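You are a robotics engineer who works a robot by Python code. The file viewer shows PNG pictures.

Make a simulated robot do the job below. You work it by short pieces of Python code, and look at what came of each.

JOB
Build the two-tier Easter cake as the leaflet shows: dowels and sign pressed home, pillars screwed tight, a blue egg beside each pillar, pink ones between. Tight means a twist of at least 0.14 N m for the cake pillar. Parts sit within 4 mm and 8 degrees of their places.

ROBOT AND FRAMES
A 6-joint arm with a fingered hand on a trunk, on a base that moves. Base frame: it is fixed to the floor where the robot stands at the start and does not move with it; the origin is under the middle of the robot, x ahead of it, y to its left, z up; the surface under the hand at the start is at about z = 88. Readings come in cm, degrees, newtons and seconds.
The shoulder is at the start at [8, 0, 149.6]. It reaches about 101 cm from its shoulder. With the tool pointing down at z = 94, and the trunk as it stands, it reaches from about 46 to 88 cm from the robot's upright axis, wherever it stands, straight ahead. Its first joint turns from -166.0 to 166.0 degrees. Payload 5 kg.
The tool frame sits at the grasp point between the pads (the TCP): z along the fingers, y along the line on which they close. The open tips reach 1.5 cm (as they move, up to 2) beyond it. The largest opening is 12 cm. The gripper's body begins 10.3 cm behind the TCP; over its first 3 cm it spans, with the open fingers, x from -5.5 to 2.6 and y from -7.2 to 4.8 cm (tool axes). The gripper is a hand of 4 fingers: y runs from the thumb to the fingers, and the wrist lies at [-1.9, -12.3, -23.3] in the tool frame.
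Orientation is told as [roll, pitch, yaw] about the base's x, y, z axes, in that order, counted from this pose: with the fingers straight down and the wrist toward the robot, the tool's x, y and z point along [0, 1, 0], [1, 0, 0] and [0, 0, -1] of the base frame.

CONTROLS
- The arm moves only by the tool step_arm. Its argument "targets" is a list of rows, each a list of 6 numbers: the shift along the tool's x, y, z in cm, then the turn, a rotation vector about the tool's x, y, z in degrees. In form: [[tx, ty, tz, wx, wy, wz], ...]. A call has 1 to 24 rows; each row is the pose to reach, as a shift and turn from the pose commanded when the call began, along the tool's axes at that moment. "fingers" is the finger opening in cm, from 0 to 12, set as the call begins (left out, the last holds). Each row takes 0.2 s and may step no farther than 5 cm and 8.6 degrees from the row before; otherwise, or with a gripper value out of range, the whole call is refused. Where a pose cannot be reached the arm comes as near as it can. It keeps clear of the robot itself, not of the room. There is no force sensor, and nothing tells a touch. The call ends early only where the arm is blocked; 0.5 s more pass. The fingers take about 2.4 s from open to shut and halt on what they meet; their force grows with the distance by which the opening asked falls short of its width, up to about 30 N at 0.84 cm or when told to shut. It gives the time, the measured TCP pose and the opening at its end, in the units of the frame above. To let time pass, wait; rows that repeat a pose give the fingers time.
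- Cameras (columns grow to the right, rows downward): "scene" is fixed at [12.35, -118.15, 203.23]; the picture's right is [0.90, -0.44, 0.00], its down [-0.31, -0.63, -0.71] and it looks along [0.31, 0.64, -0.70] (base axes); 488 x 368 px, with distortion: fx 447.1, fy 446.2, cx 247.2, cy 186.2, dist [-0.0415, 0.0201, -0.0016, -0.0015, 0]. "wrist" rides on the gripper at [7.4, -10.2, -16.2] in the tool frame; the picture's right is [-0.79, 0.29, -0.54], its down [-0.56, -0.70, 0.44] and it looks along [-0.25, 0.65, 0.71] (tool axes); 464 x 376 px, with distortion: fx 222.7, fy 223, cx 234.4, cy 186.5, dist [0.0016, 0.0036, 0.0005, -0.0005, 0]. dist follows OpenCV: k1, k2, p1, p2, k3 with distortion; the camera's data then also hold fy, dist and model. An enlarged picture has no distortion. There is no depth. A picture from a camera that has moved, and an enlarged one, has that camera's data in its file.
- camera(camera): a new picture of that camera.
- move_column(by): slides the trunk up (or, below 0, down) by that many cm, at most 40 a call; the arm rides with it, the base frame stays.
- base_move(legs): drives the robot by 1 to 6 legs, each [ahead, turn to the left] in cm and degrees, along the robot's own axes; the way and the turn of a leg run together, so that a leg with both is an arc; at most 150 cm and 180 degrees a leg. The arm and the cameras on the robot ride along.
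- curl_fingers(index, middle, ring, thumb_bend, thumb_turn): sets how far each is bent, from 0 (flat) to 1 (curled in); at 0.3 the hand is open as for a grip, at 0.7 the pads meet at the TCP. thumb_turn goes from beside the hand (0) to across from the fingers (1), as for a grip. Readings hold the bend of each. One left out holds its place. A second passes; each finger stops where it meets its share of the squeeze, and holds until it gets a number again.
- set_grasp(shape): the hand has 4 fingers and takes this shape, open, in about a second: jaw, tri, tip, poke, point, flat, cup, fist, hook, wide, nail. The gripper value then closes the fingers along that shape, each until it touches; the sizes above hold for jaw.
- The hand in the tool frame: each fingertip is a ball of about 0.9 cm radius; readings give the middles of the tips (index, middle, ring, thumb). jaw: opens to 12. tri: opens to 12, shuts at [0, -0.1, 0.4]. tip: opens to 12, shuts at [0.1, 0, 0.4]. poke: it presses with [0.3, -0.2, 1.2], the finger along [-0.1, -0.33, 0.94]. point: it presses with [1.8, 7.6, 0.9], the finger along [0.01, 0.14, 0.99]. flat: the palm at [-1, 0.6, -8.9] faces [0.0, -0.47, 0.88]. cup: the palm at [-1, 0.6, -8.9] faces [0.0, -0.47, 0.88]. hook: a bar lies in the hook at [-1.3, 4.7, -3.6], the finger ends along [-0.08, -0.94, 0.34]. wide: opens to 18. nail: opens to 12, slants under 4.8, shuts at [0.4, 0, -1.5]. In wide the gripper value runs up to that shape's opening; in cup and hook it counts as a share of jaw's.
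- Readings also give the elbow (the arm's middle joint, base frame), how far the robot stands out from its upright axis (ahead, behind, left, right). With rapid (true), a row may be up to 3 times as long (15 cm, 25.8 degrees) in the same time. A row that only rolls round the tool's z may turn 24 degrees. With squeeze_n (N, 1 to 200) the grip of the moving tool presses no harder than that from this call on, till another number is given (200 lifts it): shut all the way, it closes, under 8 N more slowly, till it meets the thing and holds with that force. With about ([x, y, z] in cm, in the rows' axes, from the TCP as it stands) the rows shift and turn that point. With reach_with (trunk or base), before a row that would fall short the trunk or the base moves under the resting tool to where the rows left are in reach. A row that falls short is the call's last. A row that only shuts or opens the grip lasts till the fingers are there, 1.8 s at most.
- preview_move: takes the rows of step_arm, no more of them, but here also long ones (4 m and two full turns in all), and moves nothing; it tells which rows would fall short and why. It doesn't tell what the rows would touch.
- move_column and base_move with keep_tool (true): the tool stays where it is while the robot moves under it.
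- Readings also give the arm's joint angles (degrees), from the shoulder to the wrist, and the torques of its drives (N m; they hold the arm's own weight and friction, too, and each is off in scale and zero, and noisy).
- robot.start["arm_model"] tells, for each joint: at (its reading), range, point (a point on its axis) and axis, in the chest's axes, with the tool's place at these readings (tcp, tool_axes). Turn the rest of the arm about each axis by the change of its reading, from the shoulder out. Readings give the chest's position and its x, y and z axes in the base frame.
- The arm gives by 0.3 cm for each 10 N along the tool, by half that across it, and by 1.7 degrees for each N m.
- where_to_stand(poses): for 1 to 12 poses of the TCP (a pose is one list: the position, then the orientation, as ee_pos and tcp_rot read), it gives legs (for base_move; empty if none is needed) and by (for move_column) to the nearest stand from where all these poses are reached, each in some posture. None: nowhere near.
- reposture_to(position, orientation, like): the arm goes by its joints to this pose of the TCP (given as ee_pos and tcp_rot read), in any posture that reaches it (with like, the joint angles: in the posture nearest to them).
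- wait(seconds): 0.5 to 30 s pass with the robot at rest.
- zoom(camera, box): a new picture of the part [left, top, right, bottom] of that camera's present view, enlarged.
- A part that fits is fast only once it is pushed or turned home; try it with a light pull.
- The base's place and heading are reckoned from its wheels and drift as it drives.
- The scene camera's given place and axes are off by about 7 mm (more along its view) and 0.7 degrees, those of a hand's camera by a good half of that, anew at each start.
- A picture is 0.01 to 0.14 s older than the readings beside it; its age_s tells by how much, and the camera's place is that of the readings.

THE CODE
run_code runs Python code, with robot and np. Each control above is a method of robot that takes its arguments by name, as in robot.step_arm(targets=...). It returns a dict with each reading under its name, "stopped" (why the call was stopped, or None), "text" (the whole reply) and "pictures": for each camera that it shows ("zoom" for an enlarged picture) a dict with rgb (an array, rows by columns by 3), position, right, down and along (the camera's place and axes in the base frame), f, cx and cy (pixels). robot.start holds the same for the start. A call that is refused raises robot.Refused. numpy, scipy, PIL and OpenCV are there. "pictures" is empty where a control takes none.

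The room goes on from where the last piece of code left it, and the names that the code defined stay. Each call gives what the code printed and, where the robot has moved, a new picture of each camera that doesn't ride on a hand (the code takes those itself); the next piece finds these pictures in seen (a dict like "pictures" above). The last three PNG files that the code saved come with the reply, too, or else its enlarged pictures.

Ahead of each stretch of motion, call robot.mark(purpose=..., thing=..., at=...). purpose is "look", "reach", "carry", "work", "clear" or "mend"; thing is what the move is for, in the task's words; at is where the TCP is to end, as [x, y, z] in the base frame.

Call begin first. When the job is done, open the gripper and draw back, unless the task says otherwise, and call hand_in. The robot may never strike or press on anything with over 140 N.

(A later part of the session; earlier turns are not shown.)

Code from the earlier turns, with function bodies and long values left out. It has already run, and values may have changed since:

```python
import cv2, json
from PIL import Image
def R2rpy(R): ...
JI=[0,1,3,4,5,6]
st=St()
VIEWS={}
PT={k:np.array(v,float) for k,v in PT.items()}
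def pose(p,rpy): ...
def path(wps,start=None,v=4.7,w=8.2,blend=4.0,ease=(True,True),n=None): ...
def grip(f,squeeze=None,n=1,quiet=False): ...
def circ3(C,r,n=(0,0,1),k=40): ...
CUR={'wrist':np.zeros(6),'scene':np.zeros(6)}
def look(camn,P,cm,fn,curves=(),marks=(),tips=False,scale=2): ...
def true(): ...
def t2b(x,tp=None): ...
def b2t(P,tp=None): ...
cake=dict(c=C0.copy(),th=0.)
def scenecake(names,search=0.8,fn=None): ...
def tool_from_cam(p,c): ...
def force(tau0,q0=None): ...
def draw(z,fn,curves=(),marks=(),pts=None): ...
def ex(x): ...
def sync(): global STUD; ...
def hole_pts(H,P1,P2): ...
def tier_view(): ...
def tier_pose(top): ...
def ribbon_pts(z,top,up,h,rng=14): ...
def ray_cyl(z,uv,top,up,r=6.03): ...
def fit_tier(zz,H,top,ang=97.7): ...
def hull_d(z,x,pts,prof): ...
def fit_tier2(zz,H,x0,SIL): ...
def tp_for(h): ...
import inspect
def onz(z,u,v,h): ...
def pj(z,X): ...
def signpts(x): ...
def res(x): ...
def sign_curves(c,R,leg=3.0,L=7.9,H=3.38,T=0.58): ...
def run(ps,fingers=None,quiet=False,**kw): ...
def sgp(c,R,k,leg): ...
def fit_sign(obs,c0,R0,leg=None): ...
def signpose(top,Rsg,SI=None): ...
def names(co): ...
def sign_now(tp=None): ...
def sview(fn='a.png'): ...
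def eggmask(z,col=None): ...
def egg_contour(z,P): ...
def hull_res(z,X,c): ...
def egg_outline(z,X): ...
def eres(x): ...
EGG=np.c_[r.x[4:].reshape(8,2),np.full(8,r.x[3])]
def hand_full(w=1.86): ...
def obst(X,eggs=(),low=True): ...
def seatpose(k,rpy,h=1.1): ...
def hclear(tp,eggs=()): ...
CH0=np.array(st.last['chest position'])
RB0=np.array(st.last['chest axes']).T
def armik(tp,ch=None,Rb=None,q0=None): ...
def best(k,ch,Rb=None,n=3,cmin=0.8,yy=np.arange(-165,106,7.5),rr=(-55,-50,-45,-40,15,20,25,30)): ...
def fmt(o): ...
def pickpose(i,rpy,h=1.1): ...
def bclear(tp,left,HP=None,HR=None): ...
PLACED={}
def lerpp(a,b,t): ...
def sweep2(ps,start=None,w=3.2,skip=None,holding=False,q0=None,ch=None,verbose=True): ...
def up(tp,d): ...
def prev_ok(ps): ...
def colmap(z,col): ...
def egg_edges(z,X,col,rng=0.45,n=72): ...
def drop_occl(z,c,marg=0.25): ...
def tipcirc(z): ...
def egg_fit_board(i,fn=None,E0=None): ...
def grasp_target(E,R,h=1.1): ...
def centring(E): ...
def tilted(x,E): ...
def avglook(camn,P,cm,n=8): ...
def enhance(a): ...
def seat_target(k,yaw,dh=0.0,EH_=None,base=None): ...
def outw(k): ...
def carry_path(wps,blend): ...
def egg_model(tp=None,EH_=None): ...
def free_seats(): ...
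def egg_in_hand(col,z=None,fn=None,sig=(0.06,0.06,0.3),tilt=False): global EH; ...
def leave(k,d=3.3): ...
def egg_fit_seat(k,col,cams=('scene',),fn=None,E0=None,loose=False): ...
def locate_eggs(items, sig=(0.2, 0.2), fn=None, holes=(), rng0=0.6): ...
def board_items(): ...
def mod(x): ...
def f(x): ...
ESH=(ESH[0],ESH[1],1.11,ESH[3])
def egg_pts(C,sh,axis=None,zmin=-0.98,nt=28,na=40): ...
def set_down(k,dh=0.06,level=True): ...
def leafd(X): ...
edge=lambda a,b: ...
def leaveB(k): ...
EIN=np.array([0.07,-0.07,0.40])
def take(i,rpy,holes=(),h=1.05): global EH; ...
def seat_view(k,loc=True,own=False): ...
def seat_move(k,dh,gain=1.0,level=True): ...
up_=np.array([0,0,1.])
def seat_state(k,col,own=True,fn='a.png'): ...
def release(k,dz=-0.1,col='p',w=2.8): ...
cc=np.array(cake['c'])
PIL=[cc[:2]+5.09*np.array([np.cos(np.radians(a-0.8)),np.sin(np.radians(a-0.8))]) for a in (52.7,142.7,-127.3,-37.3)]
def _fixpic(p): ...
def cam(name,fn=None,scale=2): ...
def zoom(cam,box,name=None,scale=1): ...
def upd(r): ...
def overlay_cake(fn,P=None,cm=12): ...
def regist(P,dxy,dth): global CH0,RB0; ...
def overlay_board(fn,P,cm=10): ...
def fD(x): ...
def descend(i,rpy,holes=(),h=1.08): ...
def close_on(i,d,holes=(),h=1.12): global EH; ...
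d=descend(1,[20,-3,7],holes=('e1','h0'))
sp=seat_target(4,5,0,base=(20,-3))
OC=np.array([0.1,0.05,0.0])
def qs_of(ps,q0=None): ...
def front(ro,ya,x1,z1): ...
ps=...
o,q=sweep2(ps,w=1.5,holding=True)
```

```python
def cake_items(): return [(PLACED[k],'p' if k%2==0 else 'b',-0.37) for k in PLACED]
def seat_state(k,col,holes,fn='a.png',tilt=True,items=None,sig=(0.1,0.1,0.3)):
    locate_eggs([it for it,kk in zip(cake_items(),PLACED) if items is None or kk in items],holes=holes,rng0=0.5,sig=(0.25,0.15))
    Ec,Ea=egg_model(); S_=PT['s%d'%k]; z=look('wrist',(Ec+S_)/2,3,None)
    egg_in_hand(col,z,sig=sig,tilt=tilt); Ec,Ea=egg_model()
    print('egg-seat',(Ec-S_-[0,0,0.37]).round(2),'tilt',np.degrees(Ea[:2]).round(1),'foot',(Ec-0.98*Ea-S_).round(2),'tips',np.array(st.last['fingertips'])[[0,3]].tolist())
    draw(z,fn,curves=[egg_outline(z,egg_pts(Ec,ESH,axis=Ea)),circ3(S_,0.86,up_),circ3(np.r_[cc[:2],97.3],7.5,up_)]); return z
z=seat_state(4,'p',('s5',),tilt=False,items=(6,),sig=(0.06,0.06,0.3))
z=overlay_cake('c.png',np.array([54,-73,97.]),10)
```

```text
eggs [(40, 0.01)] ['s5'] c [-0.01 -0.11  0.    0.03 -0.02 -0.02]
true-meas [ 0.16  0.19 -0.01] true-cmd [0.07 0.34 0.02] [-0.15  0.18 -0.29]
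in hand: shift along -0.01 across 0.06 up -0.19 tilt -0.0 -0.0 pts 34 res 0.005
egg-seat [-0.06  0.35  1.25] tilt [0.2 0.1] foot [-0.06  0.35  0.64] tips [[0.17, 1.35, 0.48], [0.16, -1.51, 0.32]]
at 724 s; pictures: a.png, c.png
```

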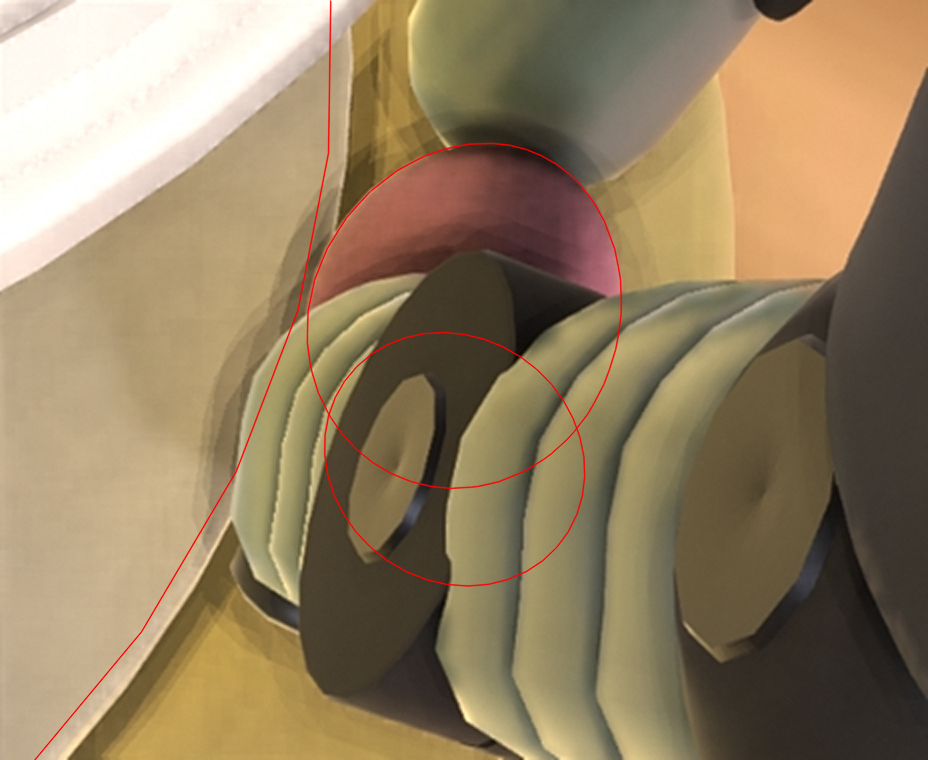

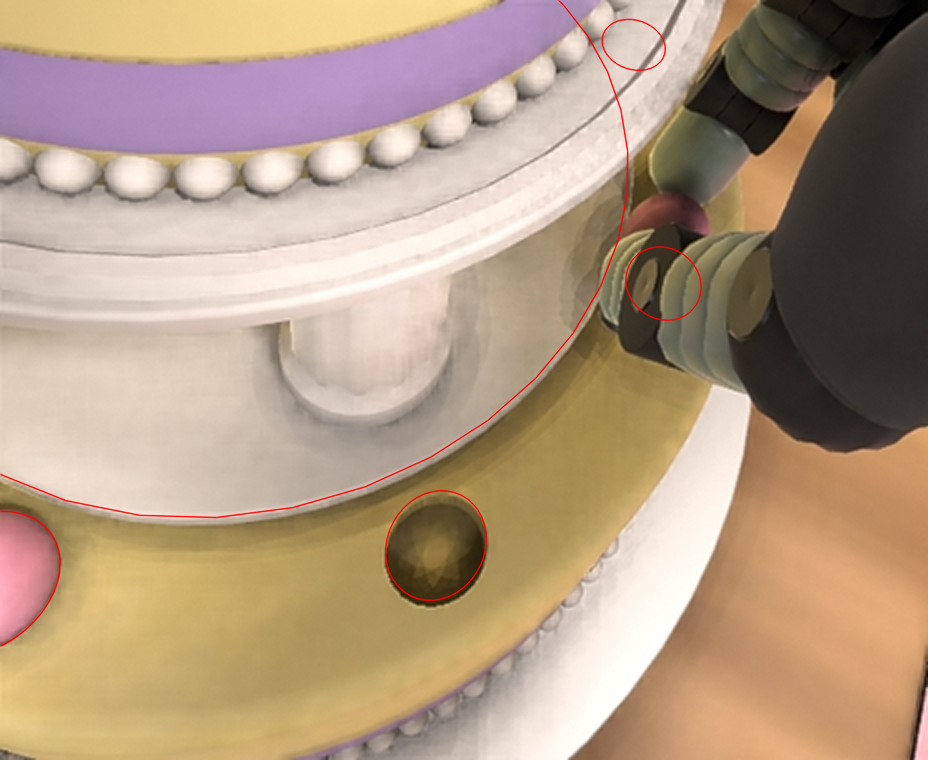

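```python
src=inspect.getsource(locate_eggs).replace("out.append(np.sign(rr)*np.sqrt(np.log1p((rr/0.03)**2))*1.5)","out.append(np.sign(rr)*np.sqrt(2*(np.sqrt(1+(rr/0.02)**2)-1))*1.5)").replace("*np.sqrt(5/40))","*np.sqrt(EW_/40))").replace("rng0=0.6)","rng0=0.6,EW_=5)")
exec(src)
def seat_state(k,col,holes,fn='a.png',tilt=True,items=None,sig=(0.1,0.1,0.3)):
    locate_eggs([it for it,kk in zip(cake_items(),PLACED) if items is None or kk in items],holes=holes,rng0=0.5,sig=(0.25,0.15),EW_=1.5)
    Ec,Ea=egg_model(); S_=PT['s%d'%k]; z=look('wrist',(Ec+S_)/2,3,None)
    egg_in_hand(col,z,sig=sig,tilt=tilt); Ec,Ea=egg_model()
    print('egg-seat',(Ec-S_-[0,0,0.37]).round(2),'tilt',np.degrees(Ea[:2]).round(1),'foot',(Ec-0.98*Ea-S_).round(2),'tips',np.array(st.last['fingertips'])[[0,3]].tolist())
    draw(z,fn,curves=[egg_outline(z,egg_pts(Ec,ESH,axis=Ea)),circ3(S_,0.86,up_),circ3(np.r_[cc[:2],97.3],7.55,up_)]); return z
z=seat_state(4,'p',('s5',),tilt=False,items=(6,),sig=(0.03,0.03,0.1))
ims=[]
for P,cv in [(PT['s5'],[circ3(PT['s5'],0.86,up_)]),(PLACED[6],[egg_outline(z,egg_pts(PLACED[6],ESH,zmin=-0.37))])]:
    zq=look('wrist',P,2.2,None); 
    if P is PLACED[6]: cv=[egg_outline(zq,egg_pts(P,ESH,zmin=-0.37))]
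    draw(zq,'/tmp/t.jpg',curves=cv+[circ3(np.r_[cc[:2],97.3],7.55,up_)]); ims.append(cv2.resize(np.array(Image.open('/tmp/t.jpg')),(696,570)))
Image.fromarray(np.hstack(ims)).save('b.png')
```

```text
eggs [(40, 0.122)] ['s5'] c [-0.04 -0.21  0.12  0.04 -0.01 -0.01]
true-meas [ 0.3   0.26 -0.03] true-cmd [ 0.21  0.42 -0.01] [-0.14  0.16 -0.3 ]
in hand: shift along -0.00 across 0.00 up -0.00 tilt -0.0 -0.0 pts 32 res 0.006
egg-seat [0.08 0.43 1.22] tilt [0.2 0.1] foot [0.08 0.43 0.61] tips [[0.17, 1.35, 0.48], [0.16, -1.51, 0.32]]
at 724 s; pictures: a.png, b.png
```

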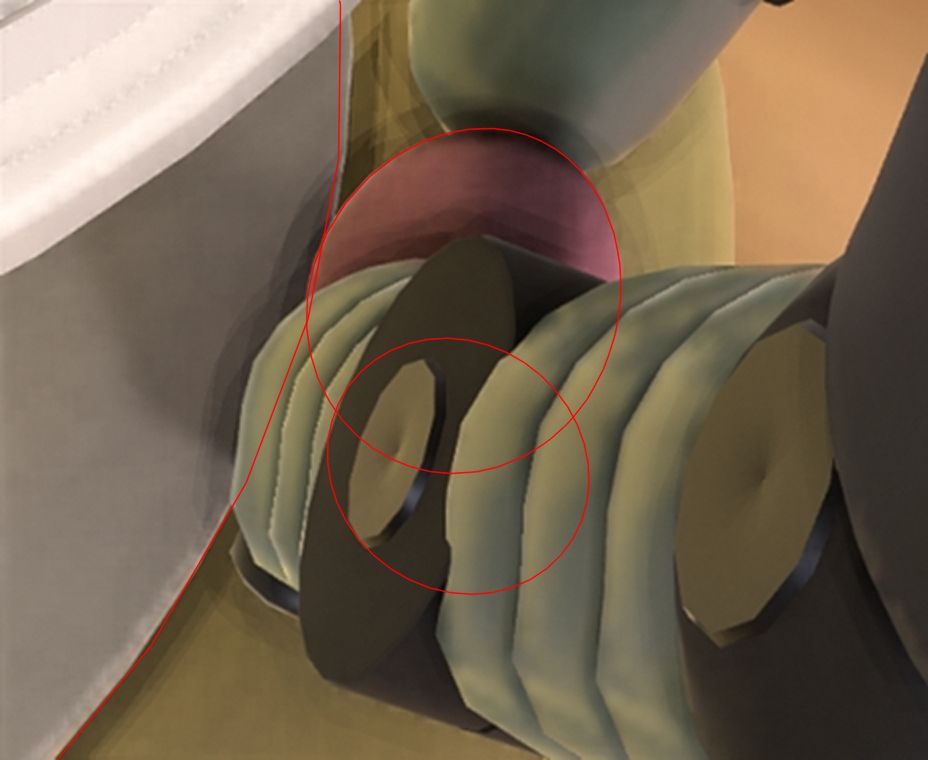

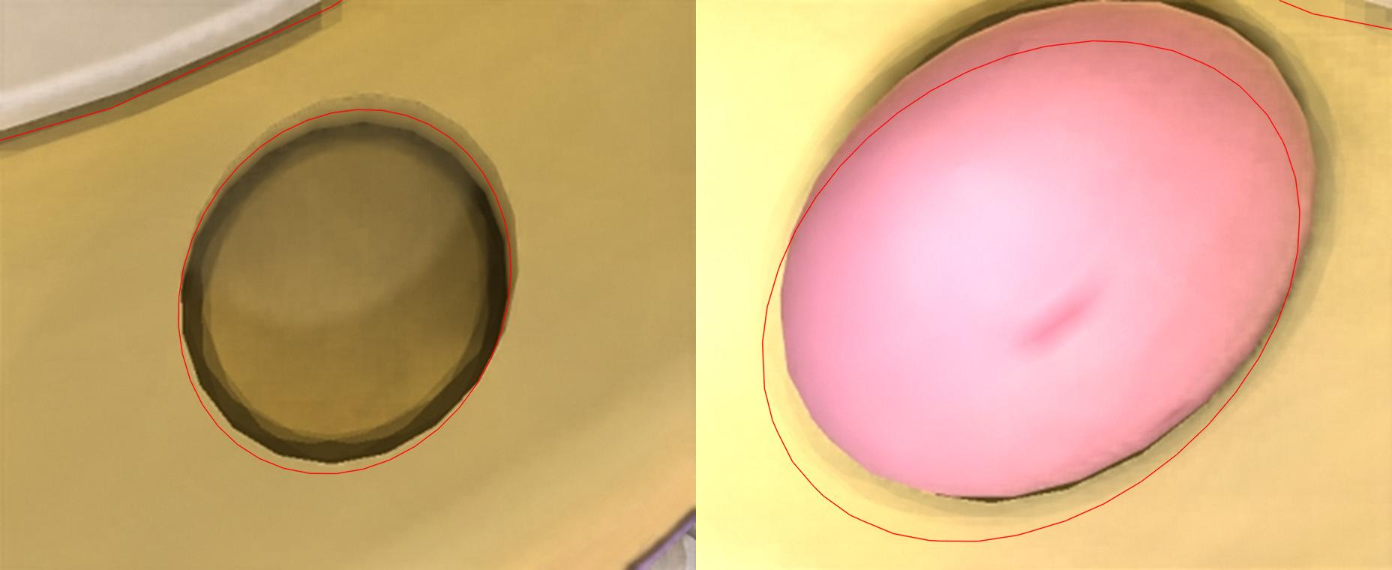

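```python
a_=up(st.cmd,[0.0,-0.38,-0.3]); b_=up(a_,[0,0,-0.3]); c_=up(a_,[0,0,-0.58]); run([a_,b_,c_,c_])
def both_fits(k,col,holes,items):
    out=[]
    locate_eggs([it for it,kk in zip(cake_items(),PLACED) if kk in items],rng0=0.5,sig=(0.25,0.15)); c1=CUR['wrist'].copy()
    locate_eggs([],holes=holes,sig=(0.25,0.15)); c2=CUR['wrist'].copy()
    c=(c1+c2)/2; CUR['wrist']=c; st.true=tool_from_cam(VIEWS['tmp']['p'],c)
    Ec,Ea=egg_model(); S_=PT['s%d'%k]; z=look('wrist',(Ec+S_)/2,3,None)
    egg_in_hand(col,z,sig=(0.05,0.05,0.15)); Ec,Ea=egg_model()
    print('egg-seat',(Ec-S_-[0,0,0.37]).round(2),'tips',np.array(st.last['fingertips'])[[0,3]].tolist())
    draw(z,'a.png',curves=[egg_outline(z,egg_pts(Ec,ESH,axis=Ea)),circ3(S_,0.86,up_),circ3(np.r_[cc[:2],97.3],7.55,up_)])
both_fits(4,'p',('s5',),(6,))
```

```text
t 725.0 pos [57.814, -76.411, 98.99] rot [19.9, -2.5, 4.9] w 1.17 | err [0.05 0.   0.09] [-0.18  0.33 -0.1 ]
   tips [[0.17, 1.35, 0.48], [-1.26, -0.36, -6.33], [-3.29, -0.72, -7.29], [0.14, -1.51, 0.35]] q [42.0, 22.6, 0.0, 84.1, 41.2, -90.4, -36.4] tau [-0.61, 20.15, 1.42, 7.77, 1.38, 0.57, 0.22]
eggs [(40, 0.006)] [] c [-0.17 -0.18  0.1   0.02 -0.01  0.02]
true-meas [ 0.08  0.26 -0.06] true-cmd [0.13 0.26 0.03] [-0.09  0.19 -0.17]
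eggs [] ['s5'] c [-0.14 -0.33  0.14  0.04 -0.01  0.02]
true-meas [0.22 0.3  0.02] true-cmd [0.27 0.3  0.11] [-0.08  0.17 -0.16]
in hand: shift along -0.01 across -0.03 up -0.01 tilt -0.0 -0.0 pts 35 res 0.007
egg-seat [ 0.07 -0.11  0.41] tips [[0.17, 1.35, 0.48], [0.14, -1.51, 0.35]]
at 725 s; pictures: scene, a.png
```

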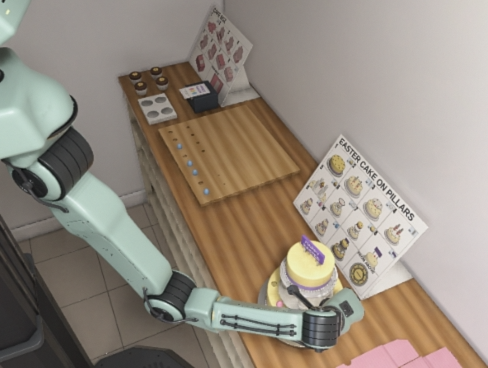

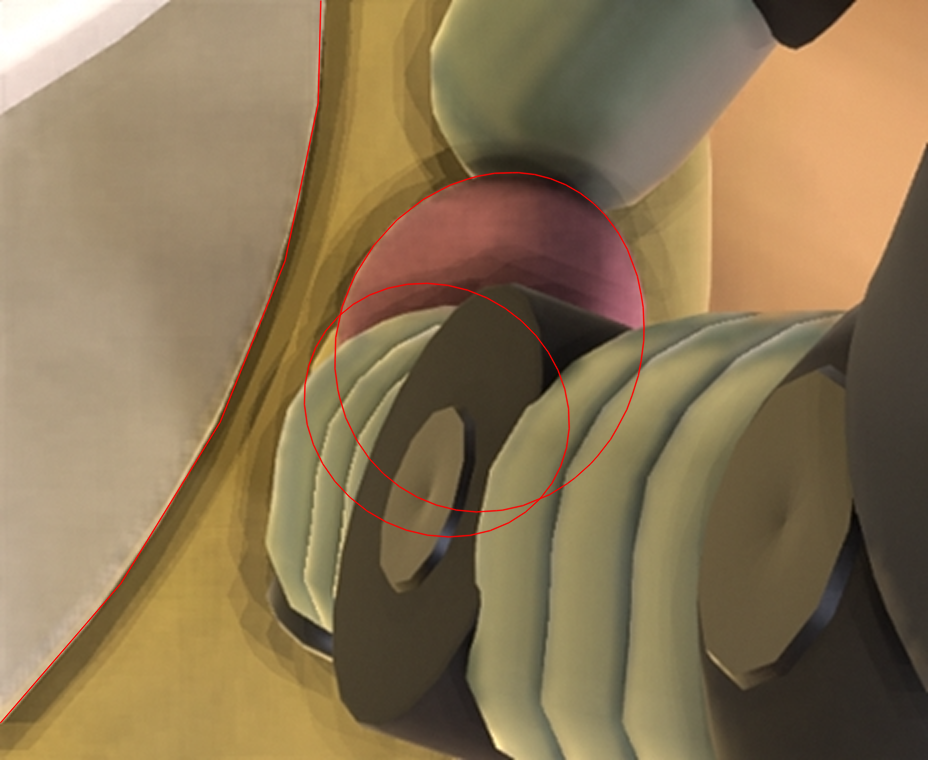

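```python
a_=up(st.cmd,[-0.04,0.11,-0.12]); b_=up(a_,[0,0,-0.2]); run([a_,b_,b_])
both_fits(4,'p',('s5',),(6,))
def release(k,col,holes,items,w=2.8):
    robot.mark(purpose='clear',thing=('pink' if col=='p' else 'blue')+' egg',at=(st.cmd[0]+outw(k)*3.3+[0,0,4]).round(1).tolist())
    t0_=np.array(st.last['joint torques'])[JI]; grip(w,6); print('force change',force(t0_))
    locate_eggs([it for it,kk in zip(cake_items(),PLACED) if kk in items],holes=holes,rng0=0.5,sig=(0.25,0.15))
    S_=PT['s%d'%k]; Ec=np.r_[S_[:2],97.25]
    z=look('wrist',Ec,3,None); draw(z,'b.png',curves=[egg_outline(z,egg_pts(Ec,ESH,zmin=-0.37)),circ3(S_,0.86,up_)])
    PLACED[k]=Ec
e_=egg_model()[0]-PT['s4']-[0,0,0.37]
if e_[2]<0.22 and np.hypot(*e_[:2])<0.15: release(4,'p',(),(6,))
```

```text
t 725.7 pos [57.527, -76.099, 98.62] rot [20.0, -2.7, 4.8] w 1.17 | err [-0.2   0.21  0.04] [-0.06  0.14 -0.2 ]
   tips [[0.17, 1.35, 0.48], [-1.26, -0.36, -6.33], [-3.29, -0.72, -7.29], [0.14, -1.51, 0.35]] q [42.1, 22.4, 0.0, 83.8, 41.2, -90.0, -36.7] tau [-0.95, 20.69, 2.17, 8.3, 1.45, 0.47, 0.11]
eggs [(40, 0.006)] [] c [-0.14 -0.24  0.2   0.03  0.    0.02]
true-meas [ 0.26 -0.01 -0.06] true-cmd [ 0.07  0.19 -0.02] [-0.06  0.19 -0.18]
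eggs [] ['s5'] c [-0.09 -0.42  0.2   0.05 -0.    0.02]
true-meas [0.4  0.03 0.07] true-cmd [0.2  0.23 0.11] [-0.05  0.18 -0.17]
in hand: shift along -0.00 across -0.02 up 0.01 tilt -0.0 -0.0 pts 34 res 0.008
egg-seat [-0.04 -0.1   0.08] tips [[0.17, 1.35, 0.48], [0.14, -1.51, 0.35]]
t 727.3 pos [57.527, -76.099, 98.64] rot [20.0, -2.7, 4.8] w 2.69 | err [-0.2   0.21  0.06] [-0.06  0.14 -0.2 ]
   tips [[0.14, 2.29, 0.47], [-1.24, -0.39, -5.69], [-3.24, -0.84, -6.59], [0.12, -2.28, 0.26]] q [42.1, 22.4, 0.0, 83.9, 41.2, -90.1, -36.7] tau [-0.47, 20.88, 2.75, 8.96, 1.48, 0.42, 0.22]
force change [ 0.9  0.3 -1.6]
eggs [(40, 0.006)] [] c [-0.13 -0.23  0.19  0.03  0.    0.02]
true-meas [ 0.27 -0.01 -0.06] true-cmd [0.07 0.19 0.  ] [-0.07  0.19 -0.18]
at 727 s; pictures: scene, a.png, b.png
```

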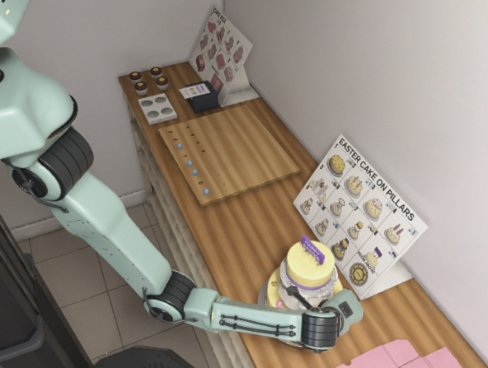

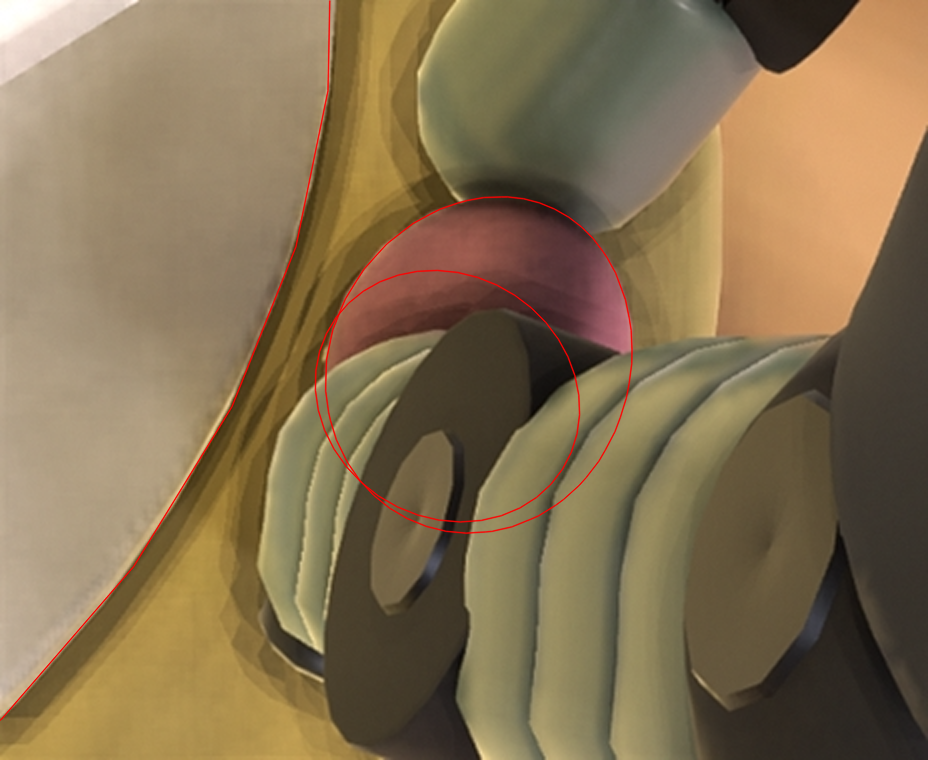

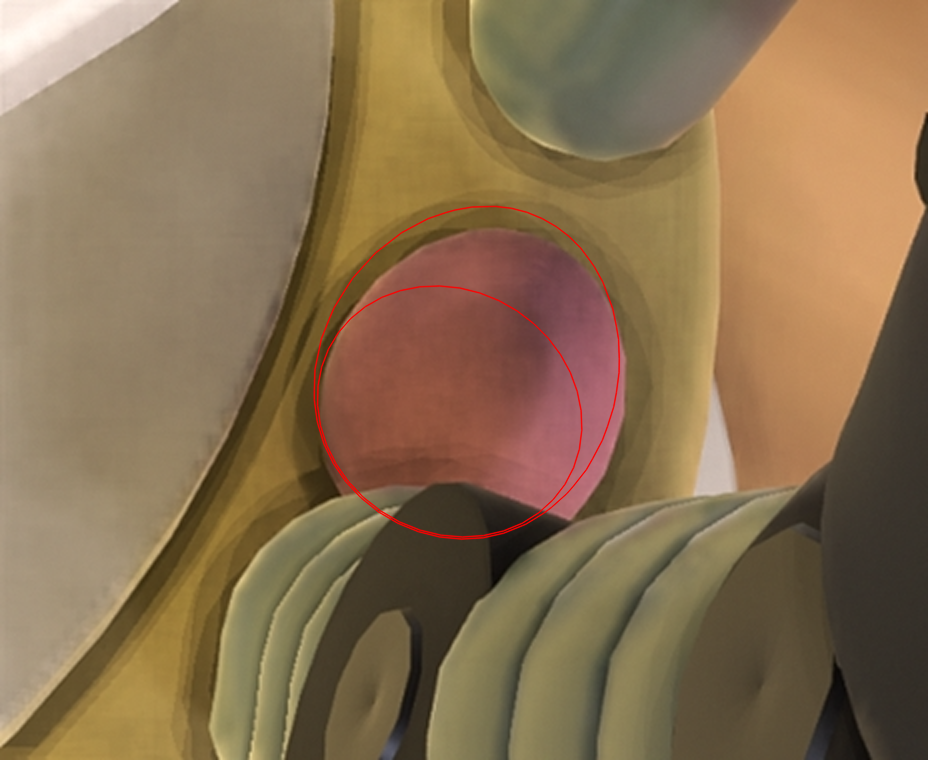

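```python
regist(np.array([57,-76,98.]),[0.12,0.06],0.05)
pk=pickpose(2,[20,-3,0]); OB=np.array([0.03,0.08,0.0])
ps0,w0=leave(4); w0=up(st.cmd,outw(4)*2.8+[-2,0,3.6])
ps=ps0+path([w0]+front(10,-72,42.8,103)[::-1]+[pose([54,-24,102],[16,-3,-22]),up(pk,[0.7,-3,5.5]),up(pk,np.array([0,0,2.6])-OB)],start=ps0[-1],ease=(False,True),blend=[2,5,6,6,8,2])
o,q=sweep2(ps,w=2.8,skip=2); print(o[:16,0].round(1),'q2 min',qs_of(ps)[:,1].min().round(1)); assert prev_ok(ps) and qs_of(ps)[:,1].min()>-12.5 and o[2:,0].min()>1
robot.mark(purpose='reach',thing='blue egg',at=pk[0].round(1).tolist())
run(ps+[ps[-1]])
c=locate_eggs(board_items(),holes=('e1','e2','h0','h1')); d=centring(EGG[2]); z=overlay_board('a.png',np.array([51,14,90.]))
ims=[egg_fit_seat(k,'p')[1][0] for k in (4,6)]; Image.fromarray(np.hstack(ims)).save('b.png')
scenecake(['s3','s5','s7'],search=0.8); sync(); cc=np.array(cake['c'])
```

```text
chest [ -0.4  -49.87 149.75] heading -2.29
rows 30 cake 0.4@0 board 4.5@29 ikerr 0.02 margin 11@11 arm 11.1 maxdq 14 elbow z 109 q [-65.  32.  60. -31. -59.  77.]
[0.4 0.5 1.  2.7 3.4 4.4 4.8 4.8 4.2 3.4 3.1 2.7 2.  1.9 3.  5.8] q2 min -11.8
every row is in reach
t 734.5 pos [48.534, 11.816, 94.1] rot [19.7, -2.9, -0.15] w 2.7 | err [0.4  0.15 0.19] [-0.3   0.1  -0.17]
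   tips [[0.14, 2.29, 0.47], [-1.08, -0.46, -5.58], [-3.24, -0.84, -6.59], [0.12, -2.28, 0.26]] q [-64.5, 32.0, 0.0, 60.3, -30.7, -59.7, 76.5] tau [0.19, 24.92, 2.1, 9.44, -0.56, 0.9, 0.25]
eggs [(22, 0.01), (23, 0.022)] ['e1', 'e2', 'h0', 'h1'] c [-0.01  0.08 -0.    0.1  -0.08 -0.1 ]
true-meas [-0.15 -0.12  0.  ] true-cmd [0.25 0.02 0.2 ] [-0.2   0.12  0.01]
pinch middle - egg: along 0.29 across -0.02; balls over board 3.98 3.94
seat 4 offset [-0.05 -0.04 -0.06] tilt [-7.4 -7.5] [72]
seat 6 offset [-0.04 -0.02 -0.04] tilt [-0.7 -2. ] [72]
cake [ 56.73 -67.12   2.49] change [-0.07 -0.04 -0.32] {'s3': 0.01, 's5': 0.01, 's7': 0.01}
at 735 s; pictures: scene, a.png, b.png
```

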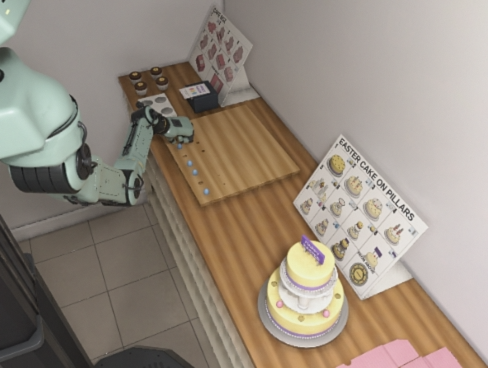

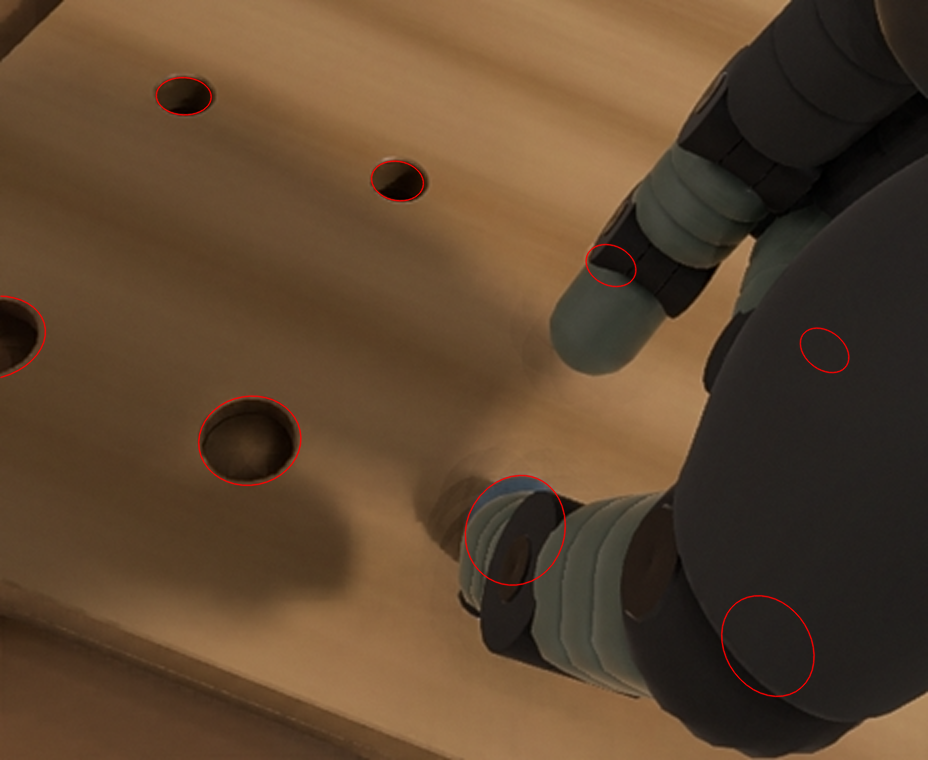

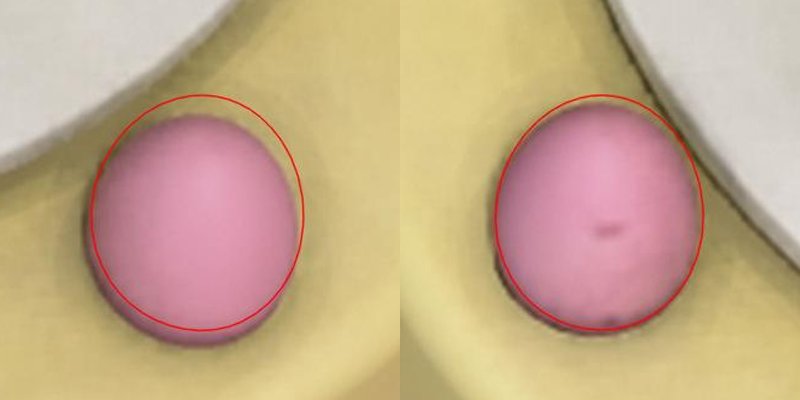

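```python
def recake():
    global PIL
    for k in PLACED: PLACED[k]=np.r_[PT['s%d'%k][:2],97.25]
    PIL=[cc[:2]+5.09*np.array([np.cos(np.radians(a+cake['th']-3.62)),np.sin(np.radians(a+cake['th']-3.62))]) for a in (52.7,142.7,-127.3,-37.3)]
recake()
exec(inspect.getsource(egg_fit_seat).replace('97.36','97.25').replace('0.82,','0.80,'))
ims=[egg_fit_seat(k,'p')[1][0] for k in (4,6)]; Image.fromarray(np.hstack(ims)).save('b.png')
zz=look('scene',cc+[0,0,4],15,'a.png',curves=[circ3(PT['s%d'%k],0.86,up_) for k in (3,5,7)]+[circ3(np.r_[cc[:2],97.3],7.5,up_),circ3(np.r_[cc[:2],105.8],7.49,up_)])
```

```text
seat 4 offset [ 0.01 -0.04 -0.02] tilt [ 1.1 -0.6] [72]
seat 6 offset [ 0.03 -0.02  0.  ] tilt [ 2.2 -0.5] [72]
at 735 s; pictures: b.png, a.png
```

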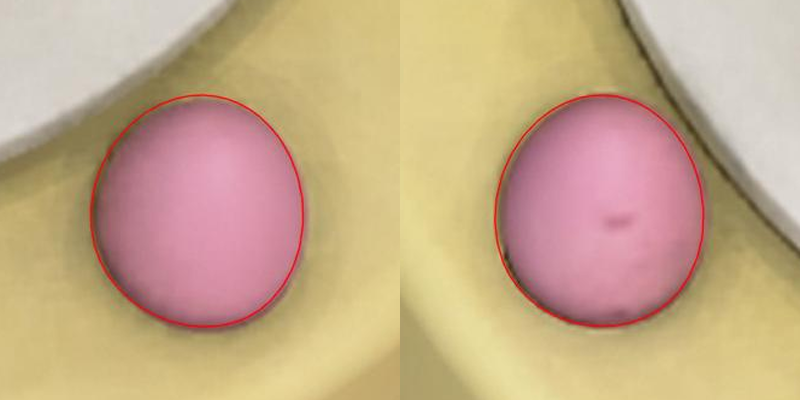

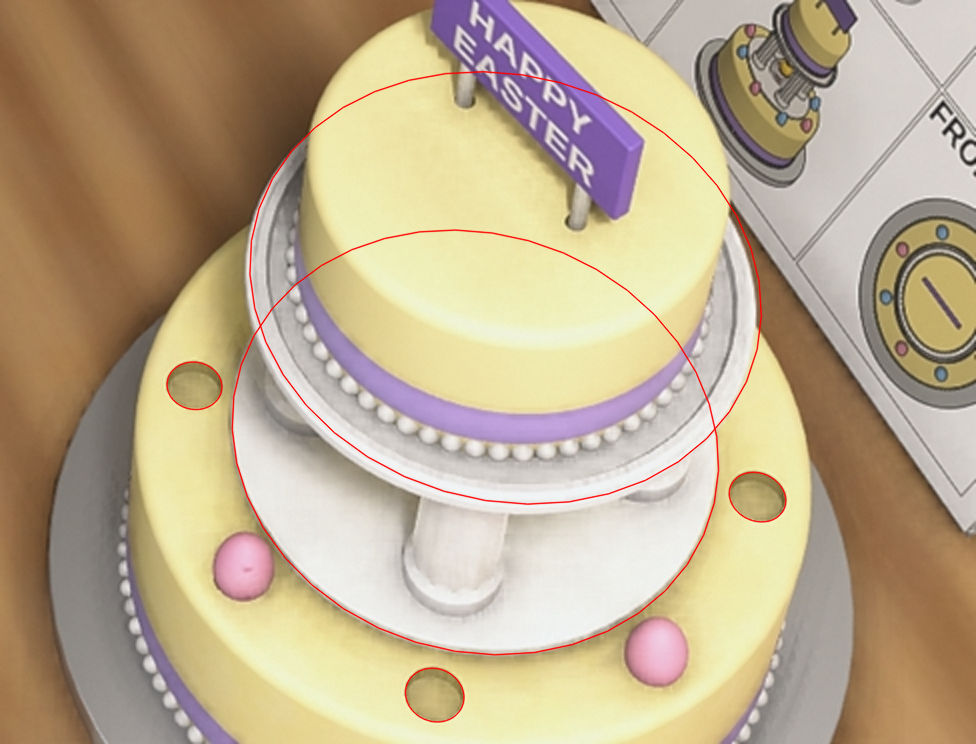

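```python
HO=('e1','e2','h0','h1')
d=descend(2,[20,-3,0],holes=HO,h=1.05)
if np.hypot(*d[:2])<0.3 and d[2]<1.0:
    close_on(2,d,holes=HO,h=1.12)
    sp=seat_target(3,47,0,base=(20,-3)); print(sp[0],R2rpy(sp[1]))
    OC=np.array([0.1,0.15,0.0])
    ps=carry_path([up(st.cmd,[0.5,-2,6.5]),pose([54,-24,102],[16,-3,-22])]+front(10,-72,42.6,103)+[pose([59,-79.5,102],[20,-3,12]),up(sp,outw(3)*1.3+[-1.3,-1.8,2.8]),up(sp,np.array([0,0,1.3])-OC)],[3,8,6,6,5,4,1.5])
    o,q=sweep2(ps,w=1.5,holding=True); print(o[15:,0].round(1),o[15:,3].round(0),'q2 min',qs_of(ps)[:,1].min().round(1)); prev_ok(ps); print(armik(sp,q0=q)[:3])
```

```text
eggs [(19, 0.034), (21, 0.005)] ['e1', 'e2'] c [ 0.01  0.09 -0.14 -0.03 -0.08 -0.17]
true-meas [-0.08 -0.01  0.06] true-cmd [-0.07  0.03  0.47] [0.16 0.09 0.02]
pinch middle - egg: along -0.25 across 0.05; balls over board 1.40 1.35
d [-0.32  0.01  0.84]
at 735 s; pictures: scene, b.png, a.png
```

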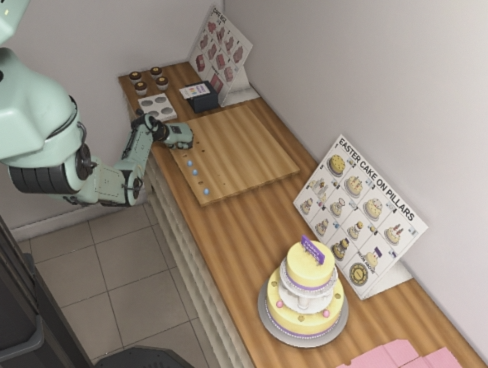

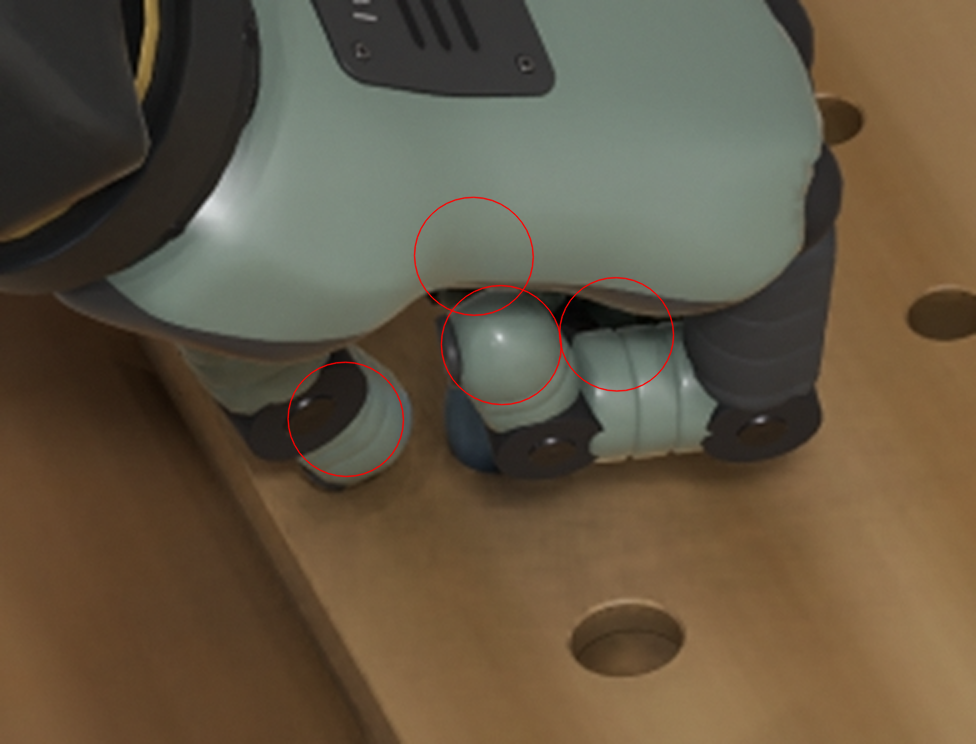

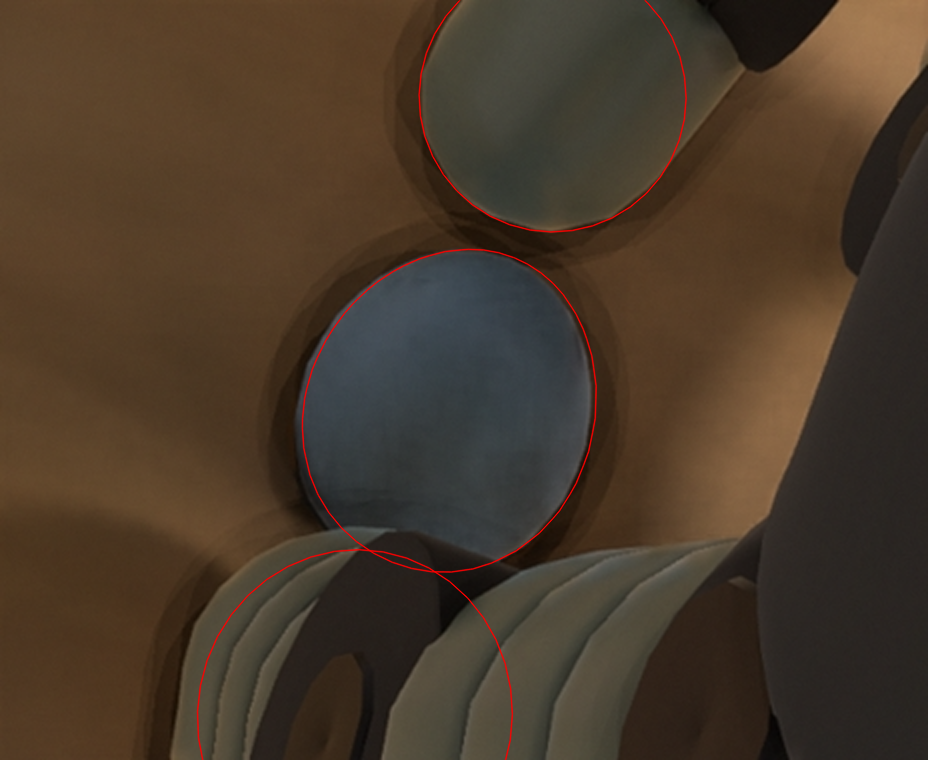

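```python
a_=up(st.cmd,[0.32,0.0,-0.22]); run([a_,a_],quiet=True)
locate_eggs(board_items()[:1],rng0=0.45,holes=HO); centring(EGG[2]); d=t2b(EIN,true())-EGG[2]; print('d',d.round(2))
close_on(2,d,holes=HO,h=1.15)
sp=seat_target(3,47,0,base=(20,-3)); print(sp[0],R2rpy(sp[1]))
OC=np.array([0.1,0.15,0.0])
ps=carry_path([up(st.cmd,[0.5,-2,6.5]),pose([54,-24,102],[16,-3,-22])]+front(10,-72,42.6,103)+[pose([59,-79.5,102],[20,-3,12]),up(sp,outw(3)*1.3+[-1.3,-1.8,2.8]),up(sp,np.array([0,0,1.3])-OC)],[3,8,6,6,5,4,1.5])
o,q=sweep2(ps,w=1.5,holding=True); print(o[15:,0].round(1),o[15:,3].round(0),'q2 min',qs_of(ps)[:,1].min().round(1)); prev_ok(ps); print(armik(sp,q0=q)[:3])
```

```text
eggs [(19, 0.034)] ['e1', 'e2'] c [ 0.03  0.12 -0.16 -0.03 -0.1  -0.13]
true-meas [-0.3  -0.02 -0.03] true-cmd [-0.1   0.09  0.74] [0.31 0.28 0.04]
pinch middle - egg: along -0.06 across 0.09; balls over board 1.45 1.25
d [-0.02  0.07  0.89]
t 737.2 pos [48.253, 11.718, 91.5] rot [20.7, -2.8, -0.15] w 1.37 | err [0.   0.03 0.86] [ 0.5   0.32 -0.11]
   tips [[0.14, 1.4, 0.51], [-1.2, -0.41, -5.5], [-3.24, -0.84, -6.59], [0.17, -1.97, 0.48]] q [-64.5, 32.5, 0.0, 54.7, -32.1, -54.7, 80.0] tau [1.75, 18.63, 1.7, 4.01, -0.46, -0.21, -0.13]
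eggs [(22, 0.012)] ['e1', 'e2'] c [-0.09  0.03 -0.02 -0.1   0.14 -0.09]
true-meas [-0.12  0.14  0.03] true-cmd [-0.12  0.17  0.89] [ 0.3   0.35 -0.05]
EH [-0.33 -0.08  1.15]
[ 63.69380305 -72.62329542  98.55317635] [20.49851156 -2.77185628 46.97490091]
rows 35 cake 1.1@34 board 1.5@0 ikerr 0.01 margin 11@18 arm 6.7 maxdq 15 elbow z 109 q [  33.   48.   39.   43. -100.  -73.]
[6.5 3.6 2.4 2.3 2.8 3.1 3.4 4.  4.5 4.6 4.2 3.2 2.8 2.6 2.5 2.3 2.2 2.3
 2.2 1.1] [17. 14. 12. 11. 11. 14. 18. 23. 29. 28. 26. 24. 22. 20. 18. 16. 15. 14.
 15. 15.] q2 min -11.8
every row is in reach
(array([ 33.34060385,  49.24559254,  35.3844748 ,  42.32747516,
       -97.30674836, -75.37693593]), np.float64(0.001451637796914277), np.float64(17.693251638107782))
at 737 s; pictures: scene, b.png, a.png
```

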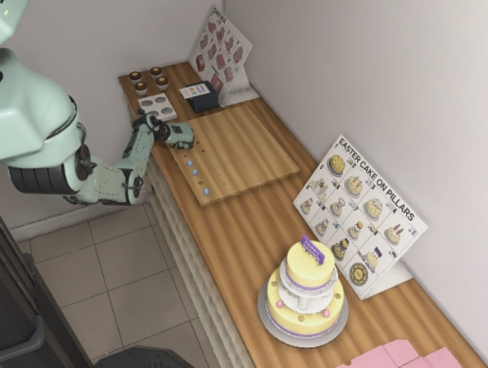

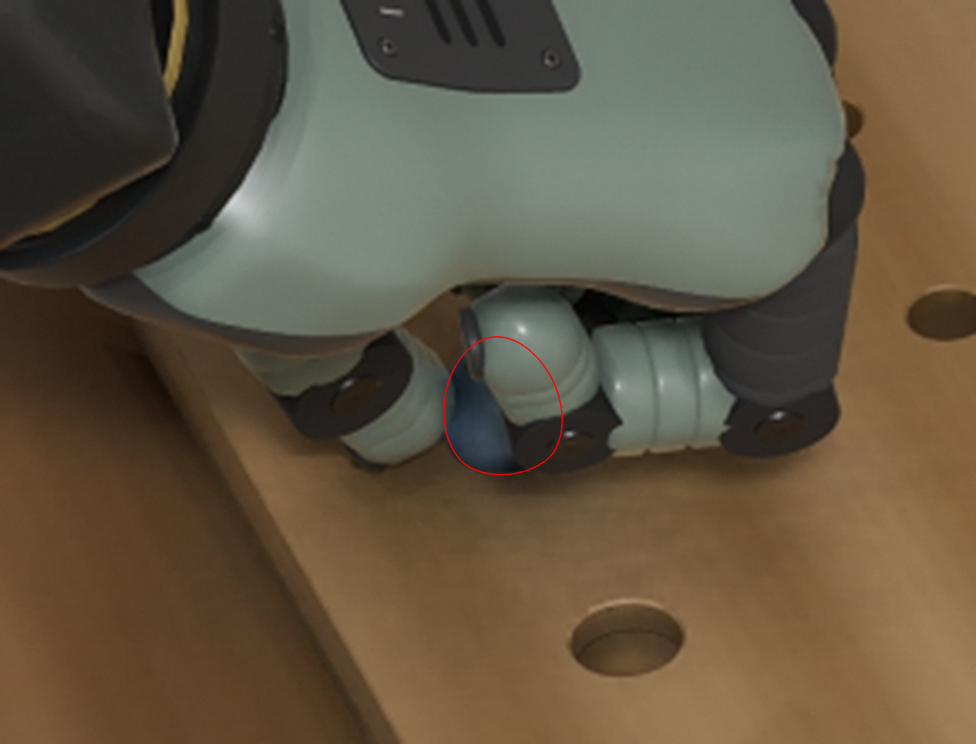

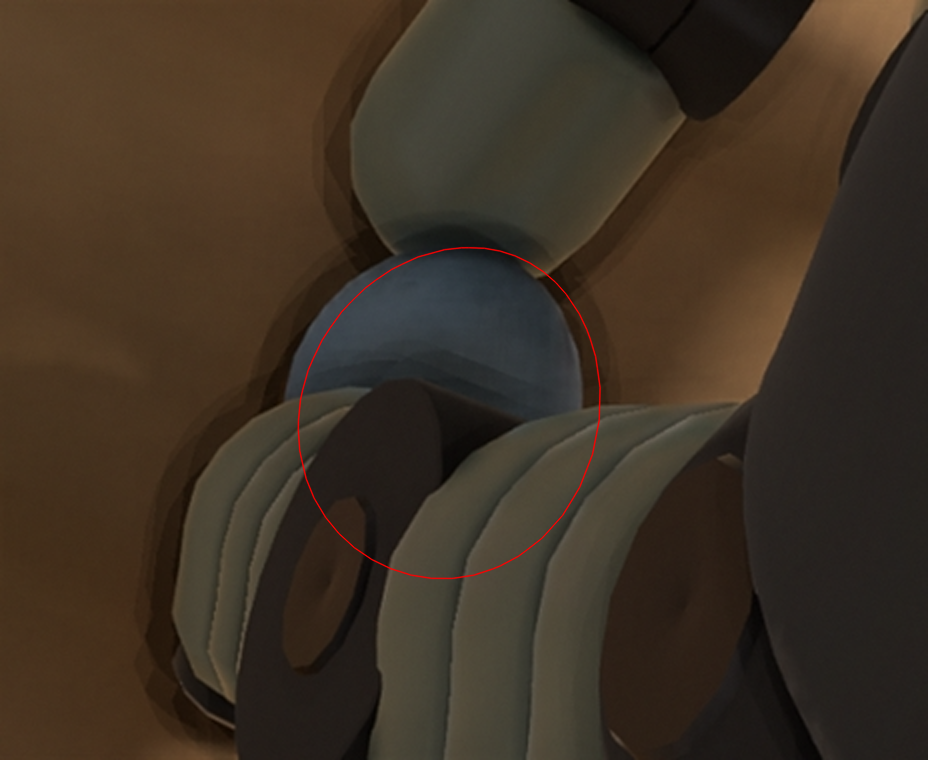

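```python
a_=up(st.cmd,[0,0,0.45]); b_=up(st.cmd,[0,0.0,0.8]); run([a_,b_,b_,b_])
locate_eggs([],holes=HO); tp=true(); centring(EGG[2]); EH=(b2t(EGG[2],tp),tp[1].T@up_); print(EH[0].round(2))
zz=look('scene',EGG[2]+[0,0,1],4,None); draw(zz,'b.png',curves=[egg_outline(zz,egg_pts(EGG[2],ESH,zmin=-0.48))])
z=look('wrist',EGG[2]+[0,0,0.5],3,None); draw(z,'a.png',curves=[egg_outline(z,egg_pts(EGG[2],ESH,zmin=-0.48))])
```

```text
t 738.5 pos [48.283, 11.668, 91.54] rot [20.2, -3.0, -0.15] w 1.28 | err [ 0.03 -0.02  0.1 ] [ 0.    0.12 -0.13]
   tips [[0.19, 1.2, 0.36], [-1.07, -0.33, -6.98], [-3.31, -0.59, -7.66], [0.06, -1.71, 0.31]] q [-64.7, 32.1, 0.0, 55.7, -32.5, -55.4, 79.9] tau [-0.79, 23.78, 1.45, 7.49, -0.63, 0.55, 0.16]
eggs [] ['e1', 'e2'] c [-0.04  0.12 -0.1  -0.04 -0.04 -0.02]
true-meas [-0.09  0.15 -0.03] true-cmd [-0.05  0.13  0.08] [-0.03  0.04 -0.13]
pinch middle - egg: along -0.15 across 0.11; balls over board 1.46 1.30
[-0.28 -0.15  1.15]
at 738 s; pictures: scene, b.png, a.png
```

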